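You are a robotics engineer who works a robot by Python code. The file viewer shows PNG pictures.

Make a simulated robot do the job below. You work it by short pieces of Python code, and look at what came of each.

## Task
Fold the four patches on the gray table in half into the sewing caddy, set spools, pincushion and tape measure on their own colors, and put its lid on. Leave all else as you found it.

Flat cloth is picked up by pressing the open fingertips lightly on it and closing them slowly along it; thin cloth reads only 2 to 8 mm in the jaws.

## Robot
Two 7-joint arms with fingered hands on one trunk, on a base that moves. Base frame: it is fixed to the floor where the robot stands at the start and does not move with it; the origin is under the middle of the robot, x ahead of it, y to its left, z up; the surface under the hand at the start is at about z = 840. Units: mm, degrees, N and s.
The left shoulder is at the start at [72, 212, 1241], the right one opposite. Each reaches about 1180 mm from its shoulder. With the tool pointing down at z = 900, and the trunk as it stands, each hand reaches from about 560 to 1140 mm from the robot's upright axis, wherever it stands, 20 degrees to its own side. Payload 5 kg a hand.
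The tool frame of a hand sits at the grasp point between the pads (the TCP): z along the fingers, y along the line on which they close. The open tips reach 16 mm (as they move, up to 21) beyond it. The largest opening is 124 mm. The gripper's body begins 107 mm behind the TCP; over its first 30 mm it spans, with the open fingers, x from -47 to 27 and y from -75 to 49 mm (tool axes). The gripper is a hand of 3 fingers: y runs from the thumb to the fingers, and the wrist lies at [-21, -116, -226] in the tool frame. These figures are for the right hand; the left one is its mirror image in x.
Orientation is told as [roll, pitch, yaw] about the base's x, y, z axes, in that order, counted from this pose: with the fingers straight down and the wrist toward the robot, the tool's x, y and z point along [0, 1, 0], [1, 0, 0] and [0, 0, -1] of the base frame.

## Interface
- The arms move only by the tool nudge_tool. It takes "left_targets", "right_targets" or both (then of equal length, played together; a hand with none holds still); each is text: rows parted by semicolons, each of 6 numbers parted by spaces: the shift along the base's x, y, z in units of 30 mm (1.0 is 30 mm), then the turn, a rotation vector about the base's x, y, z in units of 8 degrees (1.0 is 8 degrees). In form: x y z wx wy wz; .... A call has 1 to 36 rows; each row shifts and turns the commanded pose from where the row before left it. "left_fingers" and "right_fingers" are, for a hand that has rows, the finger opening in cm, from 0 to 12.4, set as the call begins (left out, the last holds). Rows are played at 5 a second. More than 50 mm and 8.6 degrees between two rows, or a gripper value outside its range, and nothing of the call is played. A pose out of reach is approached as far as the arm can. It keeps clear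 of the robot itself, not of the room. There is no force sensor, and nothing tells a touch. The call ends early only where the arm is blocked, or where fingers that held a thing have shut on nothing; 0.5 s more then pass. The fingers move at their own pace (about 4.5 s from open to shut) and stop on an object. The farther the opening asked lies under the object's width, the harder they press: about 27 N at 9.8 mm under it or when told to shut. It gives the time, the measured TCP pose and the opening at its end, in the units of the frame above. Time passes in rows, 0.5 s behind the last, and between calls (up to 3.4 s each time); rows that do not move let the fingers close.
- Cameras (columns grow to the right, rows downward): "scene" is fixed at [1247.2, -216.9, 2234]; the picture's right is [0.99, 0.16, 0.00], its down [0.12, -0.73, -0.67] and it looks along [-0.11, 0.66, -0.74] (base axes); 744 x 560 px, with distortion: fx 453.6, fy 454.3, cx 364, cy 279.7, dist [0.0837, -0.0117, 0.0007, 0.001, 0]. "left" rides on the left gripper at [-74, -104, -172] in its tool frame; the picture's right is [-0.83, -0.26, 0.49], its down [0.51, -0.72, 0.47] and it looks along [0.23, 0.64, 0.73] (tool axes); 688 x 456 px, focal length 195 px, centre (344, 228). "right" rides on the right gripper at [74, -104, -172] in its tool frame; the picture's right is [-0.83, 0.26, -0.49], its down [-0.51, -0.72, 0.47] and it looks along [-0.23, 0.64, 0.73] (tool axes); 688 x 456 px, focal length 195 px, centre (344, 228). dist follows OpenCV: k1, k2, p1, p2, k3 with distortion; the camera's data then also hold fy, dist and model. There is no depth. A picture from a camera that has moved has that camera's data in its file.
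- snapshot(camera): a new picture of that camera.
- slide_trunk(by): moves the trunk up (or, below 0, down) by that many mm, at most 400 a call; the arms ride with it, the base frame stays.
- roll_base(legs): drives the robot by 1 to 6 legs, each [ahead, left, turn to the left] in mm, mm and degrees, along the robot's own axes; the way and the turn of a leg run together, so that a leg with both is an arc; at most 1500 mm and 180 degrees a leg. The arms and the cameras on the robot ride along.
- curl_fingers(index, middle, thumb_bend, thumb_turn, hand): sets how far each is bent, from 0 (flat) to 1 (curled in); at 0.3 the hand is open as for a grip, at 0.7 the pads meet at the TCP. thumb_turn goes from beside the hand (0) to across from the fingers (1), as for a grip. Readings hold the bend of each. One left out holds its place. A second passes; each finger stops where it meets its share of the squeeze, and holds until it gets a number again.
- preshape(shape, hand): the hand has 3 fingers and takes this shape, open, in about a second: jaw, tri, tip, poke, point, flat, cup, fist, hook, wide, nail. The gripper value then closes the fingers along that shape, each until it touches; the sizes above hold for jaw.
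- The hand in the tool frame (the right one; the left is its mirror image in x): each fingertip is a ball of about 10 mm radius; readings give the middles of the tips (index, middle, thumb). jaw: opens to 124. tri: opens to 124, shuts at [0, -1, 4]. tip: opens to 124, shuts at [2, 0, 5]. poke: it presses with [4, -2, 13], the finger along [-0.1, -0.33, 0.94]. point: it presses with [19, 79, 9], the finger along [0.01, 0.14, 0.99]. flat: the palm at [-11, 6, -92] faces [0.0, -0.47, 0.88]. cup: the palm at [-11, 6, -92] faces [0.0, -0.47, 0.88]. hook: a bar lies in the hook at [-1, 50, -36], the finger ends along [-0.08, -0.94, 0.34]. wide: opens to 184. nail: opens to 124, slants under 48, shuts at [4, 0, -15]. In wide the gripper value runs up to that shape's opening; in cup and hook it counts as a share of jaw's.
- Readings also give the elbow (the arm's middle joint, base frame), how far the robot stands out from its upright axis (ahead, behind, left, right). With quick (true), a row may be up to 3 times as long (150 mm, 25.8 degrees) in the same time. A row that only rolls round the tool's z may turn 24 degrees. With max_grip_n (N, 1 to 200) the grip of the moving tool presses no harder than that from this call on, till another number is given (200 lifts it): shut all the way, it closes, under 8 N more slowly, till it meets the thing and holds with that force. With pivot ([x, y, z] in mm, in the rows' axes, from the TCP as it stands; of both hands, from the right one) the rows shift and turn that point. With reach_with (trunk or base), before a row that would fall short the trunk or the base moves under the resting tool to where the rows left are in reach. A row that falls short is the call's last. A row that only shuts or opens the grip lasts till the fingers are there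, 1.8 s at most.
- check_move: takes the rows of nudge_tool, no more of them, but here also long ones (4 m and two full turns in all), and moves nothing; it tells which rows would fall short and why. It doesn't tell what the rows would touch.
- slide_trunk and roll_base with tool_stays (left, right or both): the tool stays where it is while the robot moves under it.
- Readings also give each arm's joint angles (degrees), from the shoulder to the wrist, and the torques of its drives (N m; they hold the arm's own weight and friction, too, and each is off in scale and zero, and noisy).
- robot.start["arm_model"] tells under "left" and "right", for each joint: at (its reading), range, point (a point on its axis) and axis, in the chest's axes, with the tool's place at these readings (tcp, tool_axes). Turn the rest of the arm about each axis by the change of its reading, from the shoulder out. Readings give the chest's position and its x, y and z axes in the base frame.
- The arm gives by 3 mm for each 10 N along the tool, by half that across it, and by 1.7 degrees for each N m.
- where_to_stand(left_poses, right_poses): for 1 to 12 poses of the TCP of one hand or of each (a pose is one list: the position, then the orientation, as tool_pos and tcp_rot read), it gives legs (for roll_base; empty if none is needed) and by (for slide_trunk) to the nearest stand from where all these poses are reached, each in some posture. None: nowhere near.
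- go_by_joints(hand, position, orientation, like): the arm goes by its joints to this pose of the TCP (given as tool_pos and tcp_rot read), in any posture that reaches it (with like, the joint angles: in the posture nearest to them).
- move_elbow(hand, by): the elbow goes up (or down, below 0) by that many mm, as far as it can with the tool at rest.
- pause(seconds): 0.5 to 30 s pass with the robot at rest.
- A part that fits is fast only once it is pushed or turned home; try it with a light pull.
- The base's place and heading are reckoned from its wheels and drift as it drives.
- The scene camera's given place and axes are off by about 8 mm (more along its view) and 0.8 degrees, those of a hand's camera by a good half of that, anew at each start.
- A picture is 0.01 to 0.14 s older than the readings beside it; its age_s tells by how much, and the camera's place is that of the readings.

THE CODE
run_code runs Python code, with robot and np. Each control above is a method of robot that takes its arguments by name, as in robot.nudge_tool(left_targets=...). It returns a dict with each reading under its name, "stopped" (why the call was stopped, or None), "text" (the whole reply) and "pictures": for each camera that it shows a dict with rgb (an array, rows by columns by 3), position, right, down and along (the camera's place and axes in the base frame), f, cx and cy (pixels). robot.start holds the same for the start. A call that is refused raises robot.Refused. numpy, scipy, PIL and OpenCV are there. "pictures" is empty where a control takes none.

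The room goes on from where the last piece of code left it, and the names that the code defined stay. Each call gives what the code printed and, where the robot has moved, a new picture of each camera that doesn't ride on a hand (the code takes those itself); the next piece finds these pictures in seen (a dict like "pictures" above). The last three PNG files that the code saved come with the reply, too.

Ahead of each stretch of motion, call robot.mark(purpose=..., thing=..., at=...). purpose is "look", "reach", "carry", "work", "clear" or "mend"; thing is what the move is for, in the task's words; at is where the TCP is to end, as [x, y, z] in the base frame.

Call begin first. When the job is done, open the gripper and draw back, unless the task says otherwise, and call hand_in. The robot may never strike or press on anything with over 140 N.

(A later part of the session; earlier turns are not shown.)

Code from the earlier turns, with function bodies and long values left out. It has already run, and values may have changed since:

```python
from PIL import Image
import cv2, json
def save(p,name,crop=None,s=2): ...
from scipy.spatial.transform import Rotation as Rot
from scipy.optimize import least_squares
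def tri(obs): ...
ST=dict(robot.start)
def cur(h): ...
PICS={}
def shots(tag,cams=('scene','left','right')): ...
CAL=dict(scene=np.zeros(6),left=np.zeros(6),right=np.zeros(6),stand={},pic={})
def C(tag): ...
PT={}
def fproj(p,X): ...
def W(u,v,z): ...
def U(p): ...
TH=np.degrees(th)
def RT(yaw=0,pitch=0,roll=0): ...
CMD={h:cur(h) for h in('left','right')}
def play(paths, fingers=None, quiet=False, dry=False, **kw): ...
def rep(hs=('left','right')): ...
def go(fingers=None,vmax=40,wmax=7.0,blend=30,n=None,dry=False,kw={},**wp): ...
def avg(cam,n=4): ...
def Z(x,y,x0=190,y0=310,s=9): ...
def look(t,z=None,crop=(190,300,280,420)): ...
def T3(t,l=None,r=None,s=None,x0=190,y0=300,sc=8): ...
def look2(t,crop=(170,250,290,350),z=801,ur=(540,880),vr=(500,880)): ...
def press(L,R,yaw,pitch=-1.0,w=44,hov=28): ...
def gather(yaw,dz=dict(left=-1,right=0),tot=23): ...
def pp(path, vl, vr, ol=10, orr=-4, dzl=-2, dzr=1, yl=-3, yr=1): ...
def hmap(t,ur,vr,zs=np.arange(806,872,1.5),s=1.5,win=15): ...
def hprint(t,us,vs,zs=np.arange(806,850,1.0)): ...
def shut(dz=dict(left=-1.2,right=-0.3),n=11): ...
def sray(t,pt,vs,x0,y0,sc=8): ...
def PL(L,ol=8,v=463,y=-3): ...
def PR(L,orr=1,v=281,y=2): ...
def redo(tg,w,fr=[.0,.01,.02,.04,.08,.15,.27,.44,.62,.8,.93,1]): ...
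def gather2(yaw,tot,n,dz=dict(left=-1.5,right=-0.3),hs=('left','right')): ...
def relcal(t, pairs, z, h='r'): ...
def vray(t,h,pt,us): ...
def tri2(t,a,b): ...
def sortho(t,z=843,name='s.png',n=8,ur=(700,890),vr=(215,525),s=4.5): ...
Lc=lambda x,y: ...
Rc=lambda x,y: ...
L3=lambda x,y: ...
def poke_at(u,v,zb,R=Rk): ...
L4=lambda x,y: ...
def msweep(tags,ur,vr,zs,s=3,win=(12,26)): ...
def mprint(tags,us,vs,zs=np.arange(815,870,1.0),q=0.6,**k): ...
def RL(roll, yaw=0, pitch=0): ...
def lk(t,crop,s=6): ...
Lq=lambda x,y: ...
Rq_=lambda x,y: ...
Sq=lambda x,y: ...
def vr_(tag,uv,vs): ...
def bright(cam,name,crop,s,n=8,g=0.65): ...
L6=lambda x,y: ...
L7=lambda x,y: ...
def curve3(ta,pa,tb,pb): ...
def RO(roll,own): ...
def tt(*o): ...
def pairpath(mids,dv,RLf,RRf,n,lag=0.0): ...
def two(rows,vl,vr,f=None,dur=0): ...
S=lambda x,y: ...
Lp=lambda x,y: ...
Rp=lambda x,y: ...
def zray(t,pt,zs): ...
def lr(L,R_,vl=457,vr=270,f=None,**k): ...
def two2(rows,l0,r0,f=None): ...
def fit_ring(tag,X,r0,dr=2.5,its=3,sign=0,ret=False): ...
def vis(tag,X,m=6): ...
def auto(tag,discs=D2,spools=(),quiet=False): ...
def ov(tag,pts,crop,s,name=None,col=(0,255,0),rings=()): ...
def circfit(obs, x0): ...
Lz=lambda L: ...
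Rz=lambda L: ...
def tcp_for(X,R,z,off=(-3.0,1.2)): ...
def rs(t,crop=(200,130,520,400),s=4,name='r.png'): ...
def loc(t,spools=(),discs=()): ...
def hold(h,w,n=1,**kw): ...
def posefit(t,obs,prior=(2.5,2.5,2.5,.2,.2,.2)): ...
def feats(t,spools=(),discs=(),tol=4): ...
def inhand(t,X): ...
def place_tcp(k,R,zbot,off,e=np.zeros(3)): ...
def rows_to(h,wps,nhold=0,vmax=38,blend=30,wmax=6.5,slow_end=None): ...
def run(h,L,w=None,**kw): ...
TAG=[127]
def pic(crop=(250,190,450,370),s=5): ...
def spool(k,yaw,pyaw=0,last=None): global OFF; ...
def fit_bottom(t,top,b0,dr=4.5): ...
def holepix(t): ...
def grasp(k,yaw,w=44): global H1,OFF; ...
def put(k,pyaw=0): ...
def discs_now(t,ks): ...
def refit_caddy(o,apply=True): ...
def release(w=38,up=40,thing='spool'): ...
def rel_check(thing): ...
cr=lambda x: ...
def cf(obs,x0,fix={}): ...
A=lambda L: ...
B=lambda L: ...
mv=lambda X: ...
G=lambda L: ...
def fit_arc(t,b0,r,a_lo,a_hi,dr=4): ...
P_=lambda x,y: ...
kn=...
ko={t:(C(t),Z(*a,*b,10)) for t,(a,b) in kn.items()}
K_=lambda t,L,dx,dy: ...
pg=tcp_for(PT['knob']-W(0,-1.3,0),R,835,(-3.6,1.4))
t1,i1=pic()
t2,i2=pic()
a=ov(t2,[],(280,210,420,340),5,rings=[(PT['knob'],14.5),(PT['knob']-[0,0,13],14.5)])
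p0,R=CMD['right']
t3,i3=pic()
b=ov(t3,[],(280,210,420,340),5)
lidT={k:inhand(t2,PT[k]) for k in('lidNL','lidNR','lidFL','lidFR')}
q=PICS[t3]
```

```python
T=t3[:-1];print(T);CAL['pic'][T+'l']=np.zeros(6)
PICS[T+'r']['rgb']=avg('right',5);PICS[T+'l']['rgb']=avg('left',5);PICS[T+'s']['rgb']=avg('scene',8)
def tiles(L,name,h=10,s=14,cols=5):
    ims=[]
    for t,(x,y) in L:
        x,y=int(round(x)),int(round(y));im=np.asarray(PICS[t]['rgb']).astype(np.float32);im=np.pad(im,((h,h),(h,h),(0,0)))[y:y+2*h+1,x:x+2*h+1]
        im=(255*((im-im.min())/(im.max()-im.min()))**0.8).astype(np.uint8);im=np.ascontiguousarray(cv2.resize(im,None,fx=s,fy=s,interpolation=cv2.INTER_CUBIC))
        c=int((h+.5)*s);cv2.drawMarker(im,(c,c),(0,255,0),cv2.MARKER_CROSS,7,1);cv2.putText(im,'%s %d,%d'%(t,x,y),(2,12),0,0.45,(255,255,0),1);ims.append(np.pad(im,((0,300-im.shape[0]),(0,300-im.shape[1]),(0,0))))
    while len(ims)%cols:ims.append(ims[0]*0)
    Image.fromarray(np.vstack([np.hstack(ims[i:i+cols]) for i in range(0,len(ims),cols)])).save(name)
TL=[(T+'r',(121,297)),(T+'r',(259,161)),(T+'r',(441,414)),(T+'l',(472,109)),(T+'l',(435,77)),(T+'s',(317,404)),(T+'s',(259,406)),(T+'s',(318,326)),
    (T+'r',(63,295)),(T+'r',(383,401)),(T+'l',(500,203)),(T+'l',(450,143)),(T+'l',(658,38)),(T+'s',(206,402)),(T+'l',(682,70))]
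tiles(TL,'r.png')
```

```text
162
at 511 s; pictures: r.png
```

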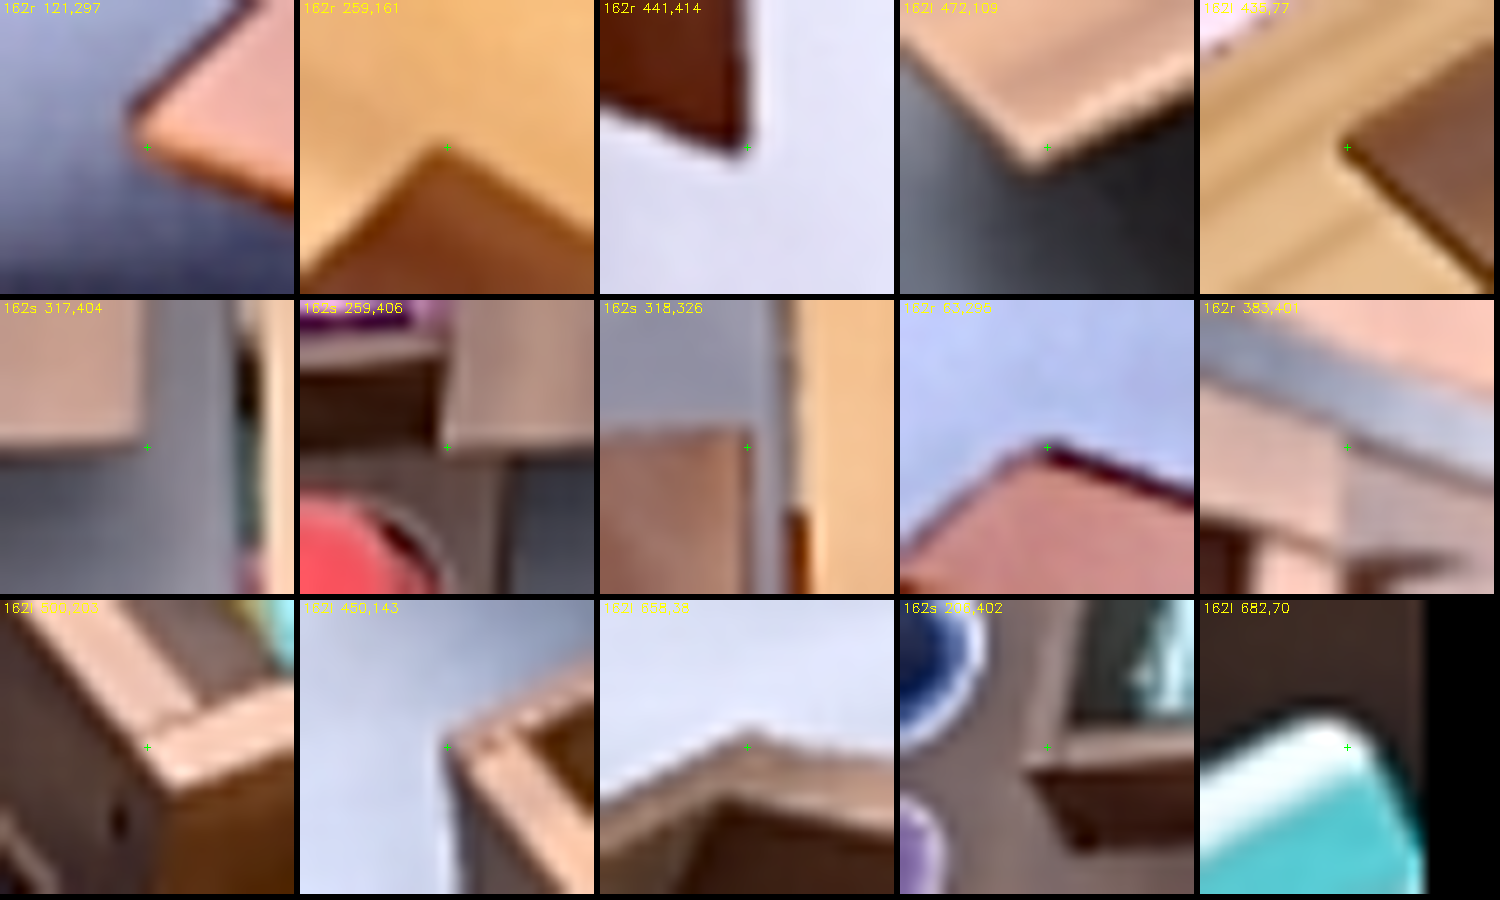

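```python
SG=dict(NL=(-1,1),FL=(1,1),FR=(1,-1),NR=(-1,-1))
def rect(x,dims,k): # x: u,v,z,roll,pitch,yaw (table frame)
    return W(*(np.array(x[:3])+Rot.from_euler('xyz',x[3:6],degrees=True).apply([SG[k][0]*dims[0]/2,SG[k][1]*dims[1]/2,0])))
lidobs=[('162r','NL',(119.8,295.2)),('162r','FL',(258.6,160.6)),('162r','NR',(441.2,415.1)),('162l','NL',(470.9,109.6)),('162l','FL',(434.5,76.7)),('162s','FR',(316.6,403.5)),('162s','NR',(258.6,406.2)),('162s','FL',(318.4,324.6))]
boxobs=[('162r','FL',(62.6,294.2)),('162r','FR',(382.9,400.1)),('162l','NL',(501.8,206.2)),('162l','FL',(449.6,142.6)),('162l','FR',(658.2,36.8)),('162s','NR',(204.4,403.8)),('159r','FL',P_(128,45)),('159r','FR',P_(931,588)),('159r','NR',P_(703,1036))]
dobs=[(t,X,u) for t,ks in[('162l',['red','orange','yellow']),('159r',['blue','purple','green'])] for X,u in feats(t,[],ks,6)]
def fitall(lidobs,boxobs,dobs,tags,x0l,knobobs=()):
    def f(x):
        for i,t in enumerate(tags):CAL['pic'][t]=x[15+6*i:21+6*i]
        so=x[13:15];r=[]
        pj=lambda t,X:fproj(C(t),X[None])[0]+(so if t[-1]=='s' else 0)
        for t,k,uv in lidobs:r+=list((pj(t,rect(x[:6],x[9:11],k))-uv)/0.5)
        for t,k,uv in boxobs:r+=list((pj(t,rect([x[6],x[7],856.7,0,0,x[8]],x[11:13],k))-uv)/0.5)
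        for t,X,uv in dobs:r+=list((pj(t,X)-uv)/0.3)
        for t,uv in knobobs:r+=list((pj(t,W(*(x[:3]+Rot.from_euler('xyz',x[3:6],degrees=True).apply([0,0,26.3]))))-uv)/0.7)
        r+=list((x[9:13]-[178,302.5,178,304.5])/1.5)+list(so/0.7)
        for i,t in enumerate(tags):r+=list((x[15+6*i:21+6*i]-np.r_[W(0,-1.2,0.3) if t[-1]=='r' else W(.5,0,1.3),0,0,0])/([1,1,1,.12,.12,.12] if t[-1]=='r' else [2.5,2.5,2.5,.3,.3,.3]))
        return np.array(r)
    s=least_squares(f,np.r_[x0l,802,374,-1.4,178,302.5,178,304.5,0,0,np.zeros(6*len(tags))],loss='soft_l1');x=s.x;f(x)
    sd=np.sqrt(np.diag(np.linalg.inv(s.jac.T@s.jac)))
    with np.printoptions(precision=2):
        print('lid',x[:6],'+-',sd[:6]);print('box',x[6:9],'+-',sd[6:9]);print('dims',x[9:13],'scene off',x[13:15]);print('res',np.round(s.fun[:2*len(lidobs+boxobs)]*.5,1))
        for i,t in enumerate(tags):print(t,U(x[15+6*i:18+6*i]),x[18+6*i:21+6*i])
    return x
XF=fitall(lidobs,boxobs,dobs,['162r','162l','159r'],[986,328,899,0,0,-3.5],[('162r',Z(1068-700,283,280,210,5))])
print('teal crest R',zray(0,(C('162l'),np.array([680.8,68.])),[850,860,870,880]))
X,e=tri([(C('162l'),np.array([680.8,68.])),(C('159r'),P_(788,676))]);print(U(X),e)
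X,e=tri([(C('162l'),np.array([488,151.])),(C('159r'),P_(8,168)),(C('159s'),Z(615,150,160,310,7))]);print(U(X),e)
```

```text
162l ['redD', 'orangeD', 'yellowD']
159r ['blueD', 'purpleD', 'greenD']
lid [985.27 325.93 898.16  -0.33   0.65  -2.2 ] +- [0.89 0.79 0.93 0.27 0.42 0.15]
box [801.72 374.42  -1.21] +- [0.44 0.45 0.11]
dims [178.8  302.53 178.95 304.23] scene off [ 0.26 -0.33]
res [-0.2  0.   0.4  0.3  0.1 -0.5 -0.4  0.2 -0.1 -0.3 -0.1 -0.1  0.  -0.2  0.1  0.4  0.   0.1 -0.2  0.1 -0.4  0.5  0.1 -0.1  0.2  0.6 -0.1  0.2 -0.
  0.2  0.8 -1.3  0.1 -0.1]
162r [-1.46 -2.64 -0.94] [0.01 0.01 0.05]
162l [ 2.13 -2.94  1.3 ] [ 0.13  0.04 -0.08]
159r [-0.64 -1.61  0.86] [-0.06  0.01 -0.08]
teal crest R [[820.0, 249.0, 850.0], [811.0, 261.0, 860.0], [803.0, 273.0, 870.0], [795.0, 285.0, 880.0]]
[818.  251.1 852.1] [array([-0., -0.]), array([-0.,  0.])]
[823.6 491.3 864.1] [array([-0.4, -0.6]), array([-3.5, -1.2]), array([0.2, 0.6])]
at 511 s; pictures: none, as the robot has not moved
```

```python
def lid_move(lid,target,dE=np.zeros(3)):
    # lid,target: u,v,z,roll,pitch,yaw -> commanded pose
    p,R=CMD['right'];pc,Rc=cur('right');Tz=Rot.from_euler('z',TH,degrees=True)
    Q=(Tz*Rot.from_euler('xyz',target[3:6],degrees=True)*Rot.from_euler('xyz',lid[3:6],degrees=True).inv()*Tz.inv()).as_matrix()
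    c0=W(*lid[:3]);pn=W(*target[:3])+Q@(pc-c0)
    return p+(pn-pc)-dE,Q@R
pT,RT_=lid_move(XF[:6],[801.7,374.4,880,0,0,-1.2],W(0.9,1.0,1.2));print(U(pT))
p0,R=CMD['right']
run('right',rows_to('right',[(p0*.55+pT*.45+[0,0,10],RT_),(pT+W(6,-1,16),RT_),(pT,RT_)],blend=14,vmax=26,slow_end=(12,7)))
t,_=pic();T=t[:-1];shots(T,('left',));CAL['pic'][T+'l']=CAL['pic']['162l'].copy();CAL['pic'][t]=np.r_[W(-.6,-1.6,.5),0,0,0]
PICS[T+'r']['rgb']=avg('right',4);PICS[T+'l']['rgb']=avg('left',4);PICS[T+'s']['rgb']=avg('scene',8)
save(PICS[T+'r'],'r.png',None,2);save(PICS[T+'l'],'l.png',(420,0,688,280),5);save(PICS[T+'s'],'s.png',(160,300,300,450),8);print(T)
```

```text
[800.3 380.7 907.7]
right t 513.9 uvz [800.2 381.9 907.8] err [-0.1  1.3  0.1] rot [0. 0. 0.] w 14.7 tips [[8.7, 14.6, 5.4], [-17.0, 16.5, 4.1], [-1.2, -21.3, 2.9]] tipz [902.6 903.8 904.7] 
   tq [45.15, -1.26, 18.82, -0.76, -1.43, 0.45, 0.01] q [114.7, 33.5, -100.2, 103.0, 47.4, -70.8, 83.2]
163
at 514 s; pictures: scene, r.png, l.png, s.png
```

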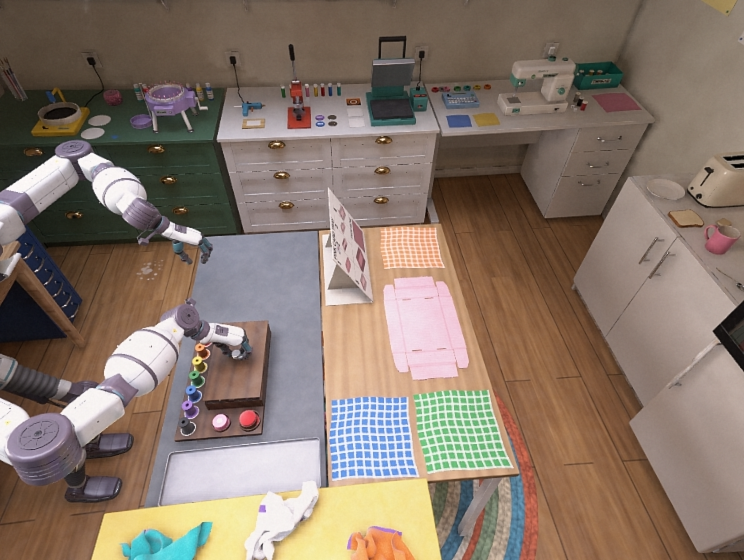

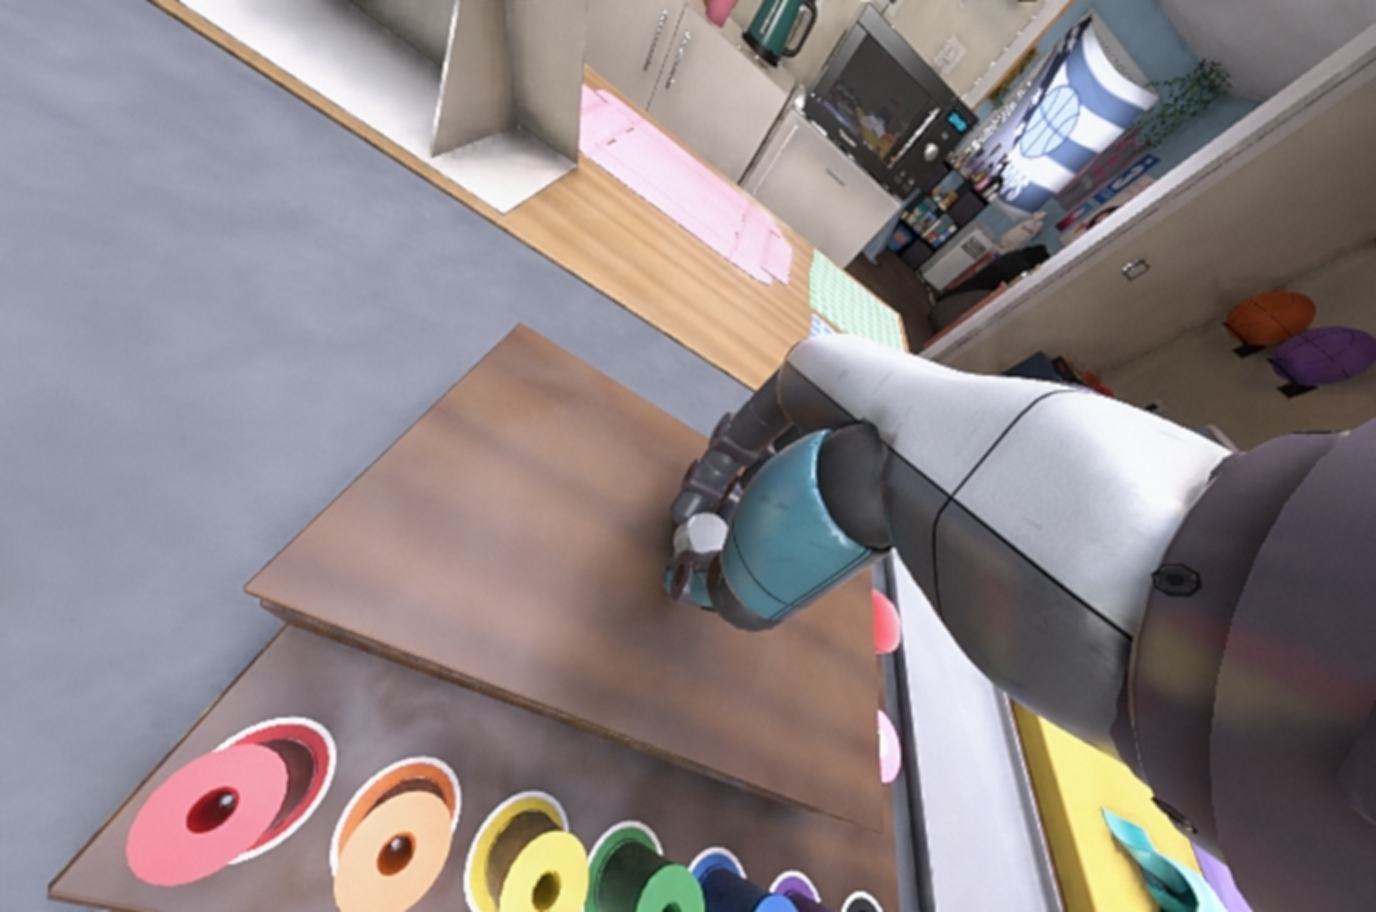

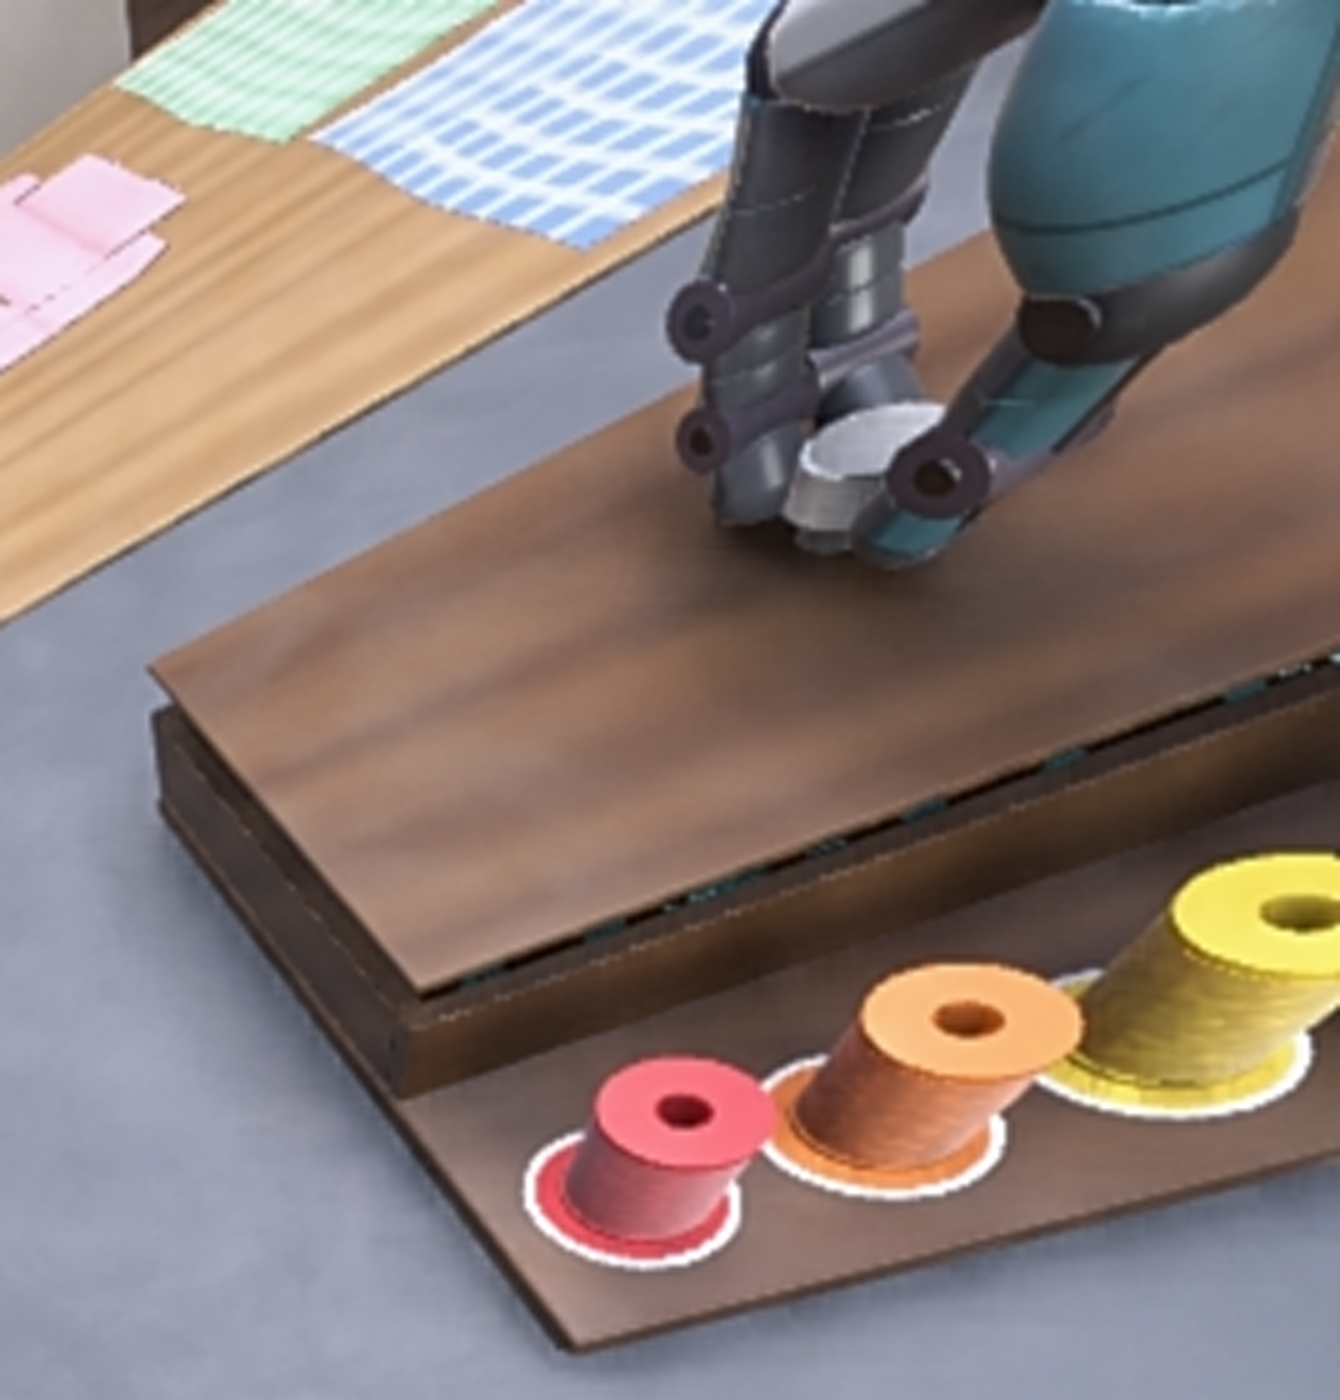

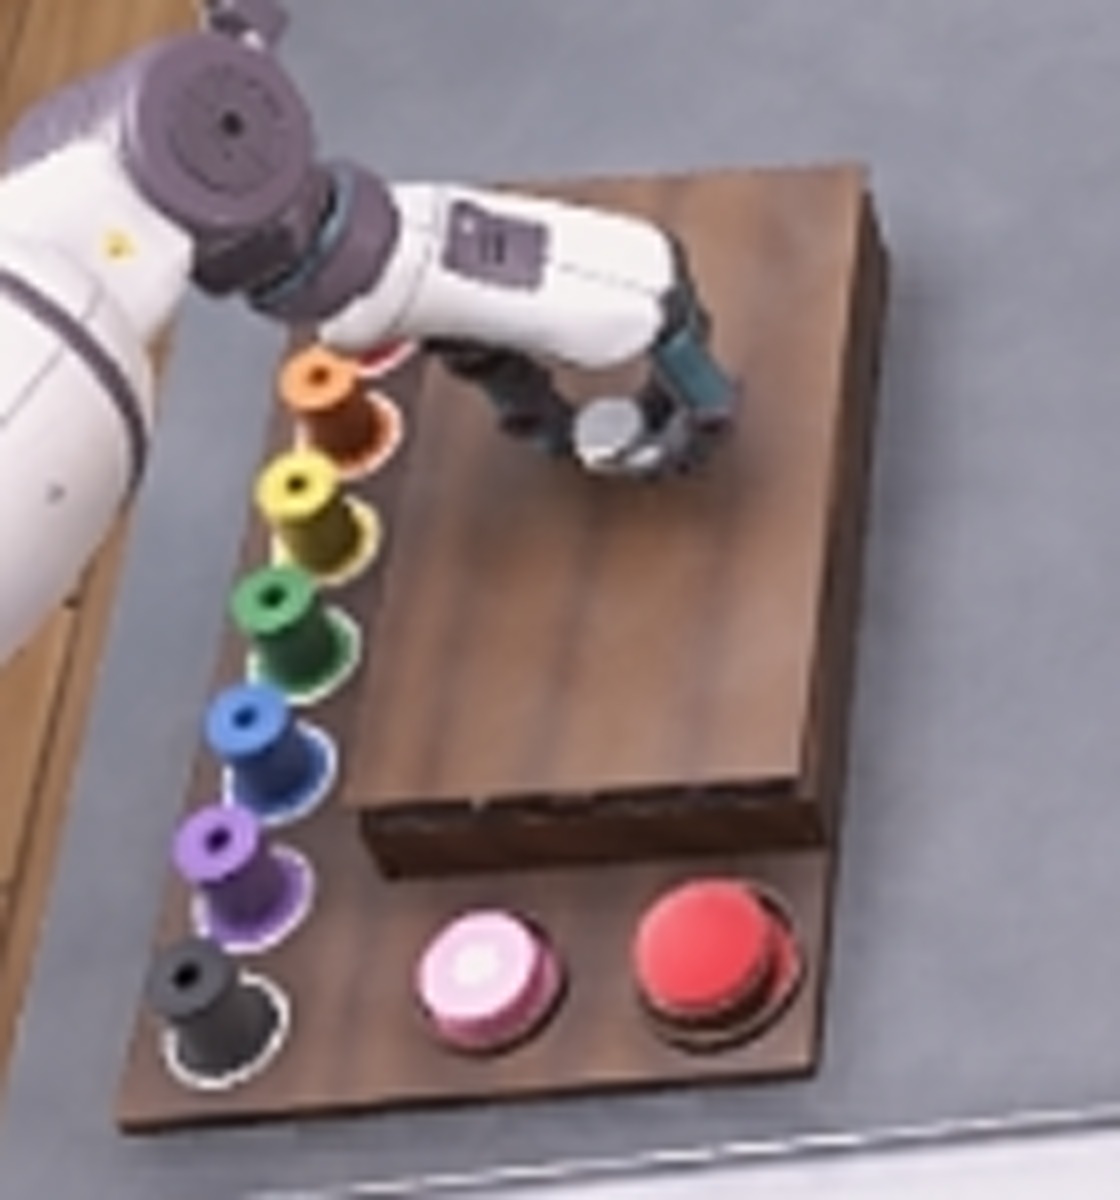

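```python
rep()
print(lidobs);print(boxobs);print(dobs)
```

```text
left t 513.9 uvz [639.9 739.  999.4] err [-0.1 -1.  -0.6] rot [0.2 0.1 0.1] w 28.0 tips [[-7.5, 23.5, 5.2], [15.4, 24.7, 4.4], [0.6, -24.8, 3.7]] tipz [994.2 995.1 995.7] 
   tq [25.12, 3.01, 11.65, 2.2, -0.89, 0.16, 0.09] q [108.3, 75.2, -82.5, 129.5, 54.1, -74.2, 66.3]
right t 513.9 uvz [800.2 381.9 907.8] err [-0.1  1.3  0.1] rot [0. 0. 0.] w 14.7 tips [[8.7, 14.6, 5.4], [-17.0, 16.5, 4.1], [-1.2, -21.3, 2.9]] tipz [902.6 903.8 904.7] 
   tq [45.15, -1.26, 18.82, -0.76, -1.43, 0.45, 0.01] q [114.7, 33.5, -100.2, 103.0, 47.4, -70.8, 83.2]
[('162r', 'NL', (119.8, 295.2)), ('162r', 'FL', (258.6, 160.6)), ('162r', 'NR', (441.2, 415.1)), ('162l', 'NL', (470.9, 109.6)), ('162l', 'FL', (434.5, 76.7)), ('162s', 'FR', (316.6, 403.5)), ('162s', 'NR', (258.6, 406.2)), ('162s', 'FL', (318.4, 324.6))]
[('162r', 'FL', (62.6, 294.2)), ('162r', 'FR', (382.9, 400.1)), ('162l', 'NL', (501.8, 206.2)), ('162l', 'FL', (449.6, 142.6)), ('162l', 'FR', (658.2, 36.8)), ('162s', 'NR', (204.4, 403.8)), ('159r', 'FL', array([131.6,  70.9])), ('159r', 'FR', array([332.4, 206.6])), ('159r', 'NR', array([275.4, 318.6]))]
[('162l', array([526.4, 640.2, 814.7]), array([545. , 238.8])), ('162l', array([538.1, 586.9, 814.8]), array([593.4, 224.4])), ('162l', array([549.9, 533.7, 814.7]), array([649.1, 207.7])), ('159r', array([573.4, 427.1, 814.7]), array([186.5, 355.1])), ('159r', array([585.2, 373.7, 814.7]), array([241.2, 376.2])), ('159r', array([561.7, 480.4, 814.8]), array([124.7, 331. ]))]
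at 514 s; pictures: none, as the robot has not moved
```

```python
save(PICS['163r'],'a.png',None,2)
save(PICS['163l'],'b.png',(380,0,688,260),4)
save(PICS['163s'],'c.png',(160,290,310,430),7)
```

```text
at 514 s; pictures: a.png, b.png, c.png
```

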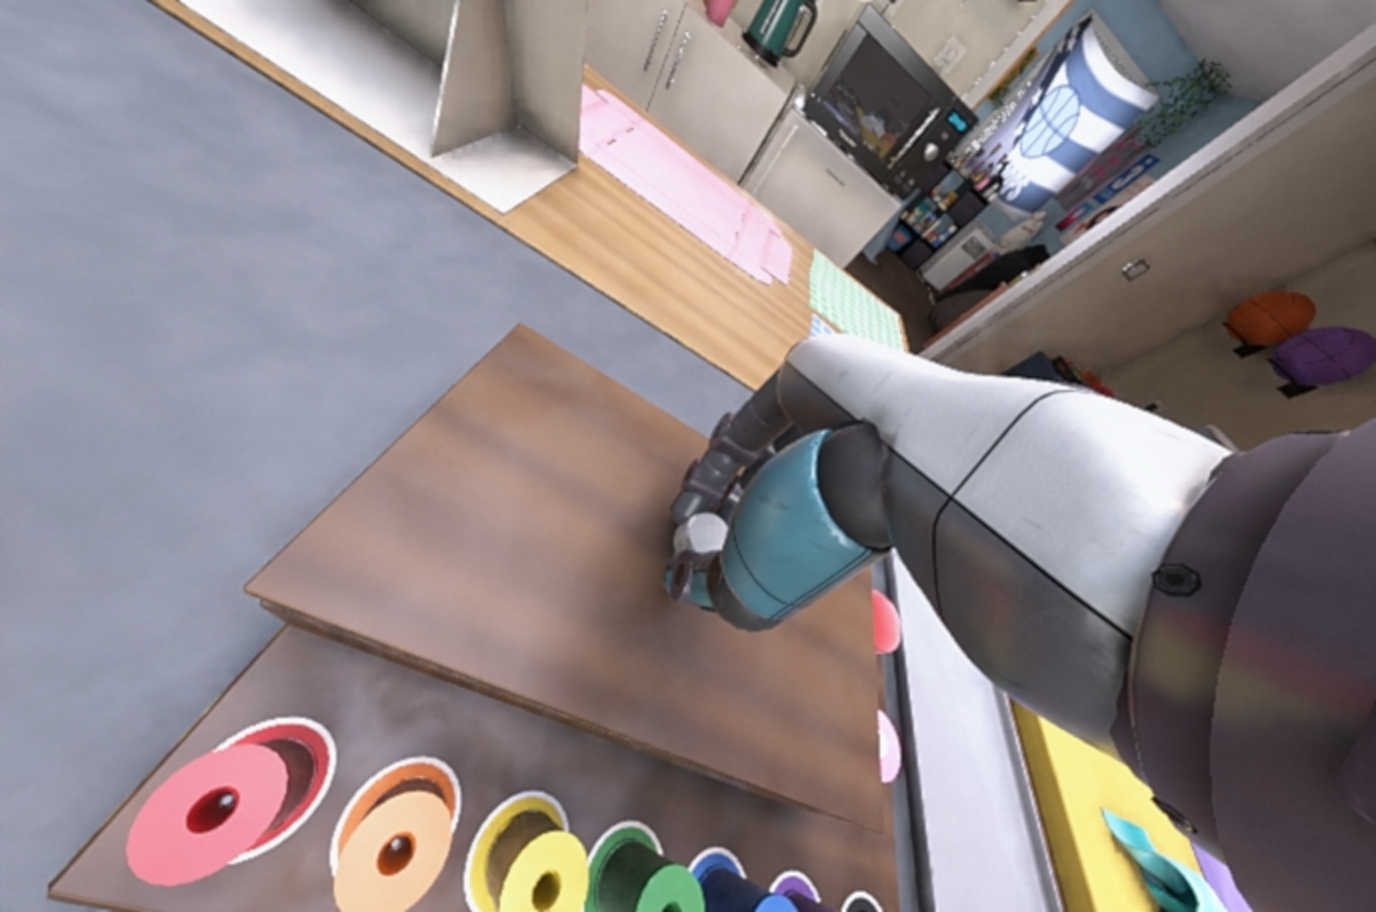

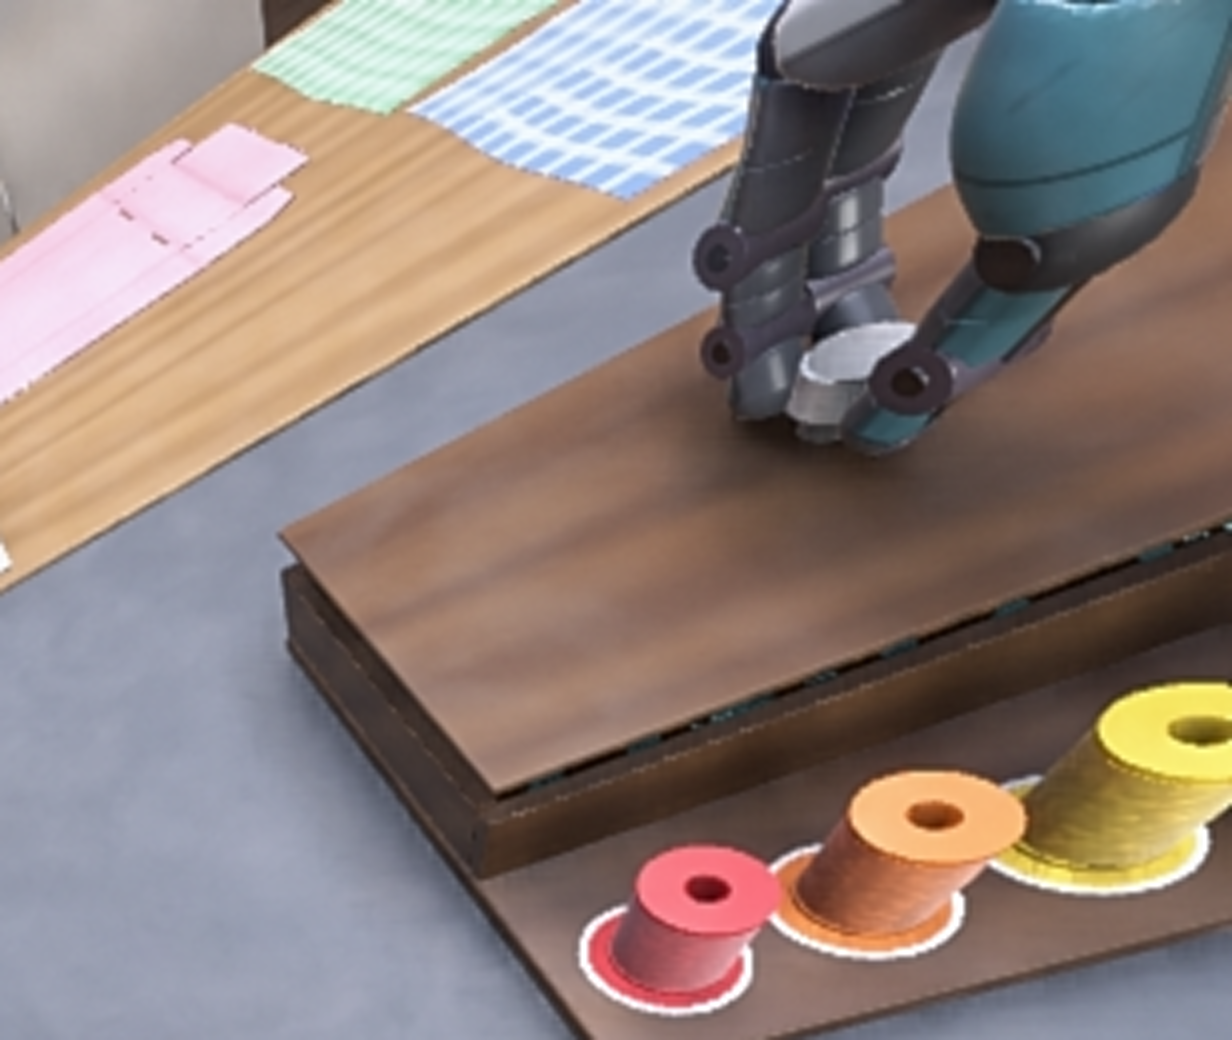

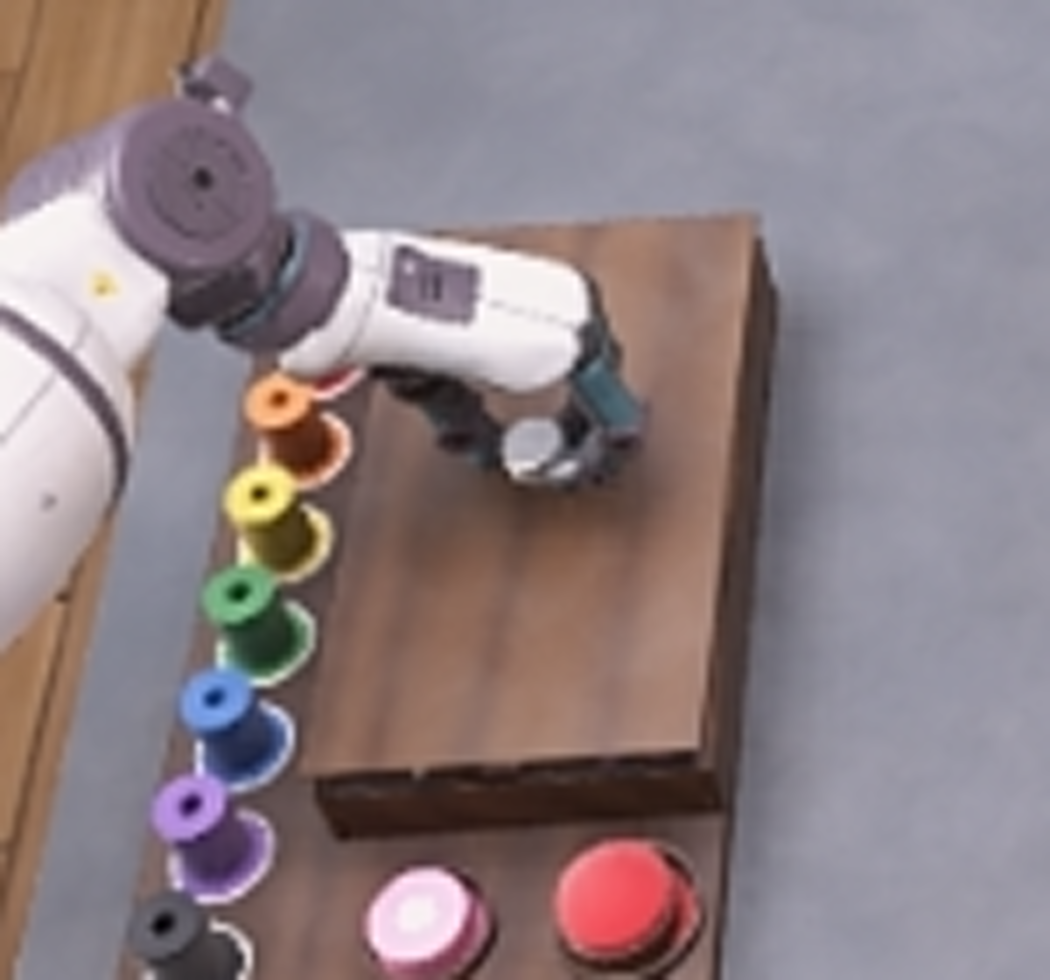

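```python
L=[('163r',(122,295)),('163r',(259.5,162)),('163r',(441,415)),('163r',(130,300)),('163l',(504,198)),('163l',(449,133)),('163l',(501.5,206)),('163l',(450,143)),('163s',(268,320)),('163s',(259.5,397)),('163s',(203,400.5)),('163s',(205,404))]
tiles(L,'a.png',cols=4)
```

```text
at 514 s; pictures: a.png
```

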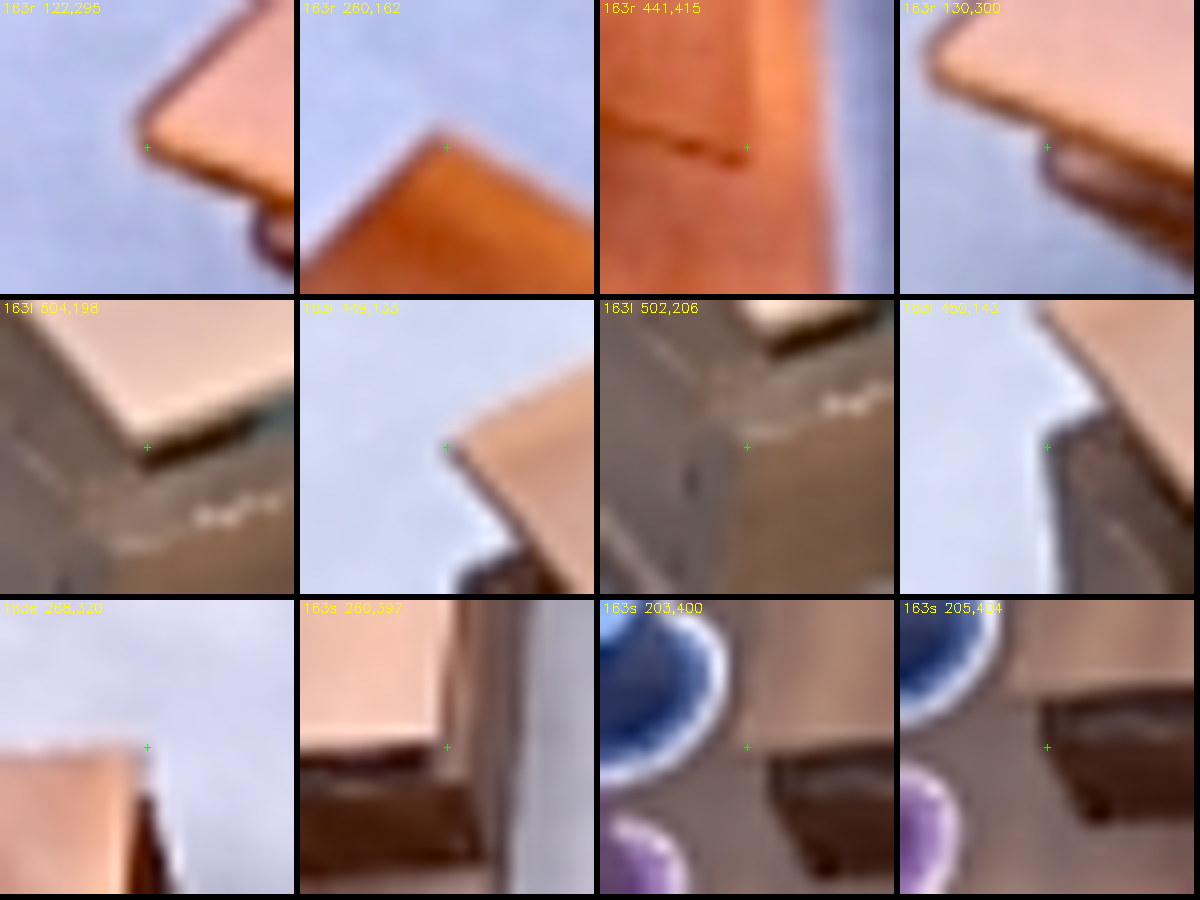

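```python
lo=[('163r','NL',(121.8,294.2)),('163r','FL',(259.5,160.8)),('163r','NR',(441.2,415.7)),('163l','NL',(503.8,197.9)),('163l','FL',(449.1,132.8)),('163s','FL',(267.7,320.3)),('163s','FR',(259.5,397)),('163s','NR',(202.6,400.8))]
bo=[('163r','NL',(129.6,301.2)),('163l','NL',(501.0,205.8)),('163l','FL',(449.7,142.4)),('163s','NR',(204.7,403.5)),('163s','FR',(261.6,399.5)),('163l','FR',(658.2,36.8))]+[b for b in boxobs if b[0]=='159r']
do=[(('163l' if t=='162l' else t),X,uv) for t,X,uv in dobs]
x3=fitall(lo,bo,do,['163r','163l','159r'],[801.7,374.4,880,0,0,-1.2])
```

```text
lid [801.11 373.37 879.74  -0.03  -0.6   -1.44] +- [0.7  0.75 1.01 0.33 0.46 0.13]
box [801.51 374.47  -1.29] +- [0.46 0.44 0.12]
dims [177.55 303.69 178.28 303.81] scene off [ 0.59 -0.39]
res [-0.1  0.2  0.3  0.4  0.  -0.1 -0.5 -0.1  0.1 -0.2 -0.1 -0.2  0.1 -0.2  0.1 -0.  -0.  -0.2  0.2  0.8 -0.1  0.1 -0.1  0.3 -0.4  0.4  0.2  0.4 -0.
  0.2  0.7 -1.  -0.1 -0.2]
163r [-0.44 -1.96 -0.23] [-0.01  0.01  0.01]
163l [ 3.36 -3.39  0.75] [ 0.13  0.12 -0.19]
159r [-0.63 -1.5   0.63] [-0.07  0.   -0.07]
at 514 s; pictures: none, as the robot has not moved
```

```python
p0,R=CMD['right']
tgt=p0+W(0.4,0.8,-17)
robot.mark(purpose='carry',thing='lid',at=tgt.tolist())
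play({'right':[(p0+W(a,b,c),R) for a,b,c in[(0.2,0.4,-3),(0.4,0.8,-7),(0.4,0.8,-10.5),(0.4,0.8,-13),(0.4,0.8,-15),(0.4,0.8,-17)]]})
shots('164',('scene','right','left'));TAG[0]=165
for c,k in(('left','164l'),('right','164r'),('scene','164s')):PICS[k]['rgb']=avg(c)
save(PICS['164r'],'a.png',None,2)
save(PICS['164l'],'b.png',(420,20,688,240),5)
save(PICS['164s'],'c.png',(160,290,310,430),7)
```

```text
right t 515.4 uvz [801.2 382.3 890.3] err [ 0.5  0.8 -0.4] rot [0.  0.  0.1] w 14.7 tips [[8.7, 14.6, 5.4], [-17.0, 16.5, 4.1], [-1.2, -21.3, 2.9]] tipz [885.1 886.3 887.2] 
   tq [44.9, -1.85, 19.51, -0.14, -1.67, 0.41, 0.14] q [113.2, 33.2, -100.4, 102.2, 46.0, -70.1, 83.6]
at 515 s; pictures: scene, a.png, b.png, c.png
```

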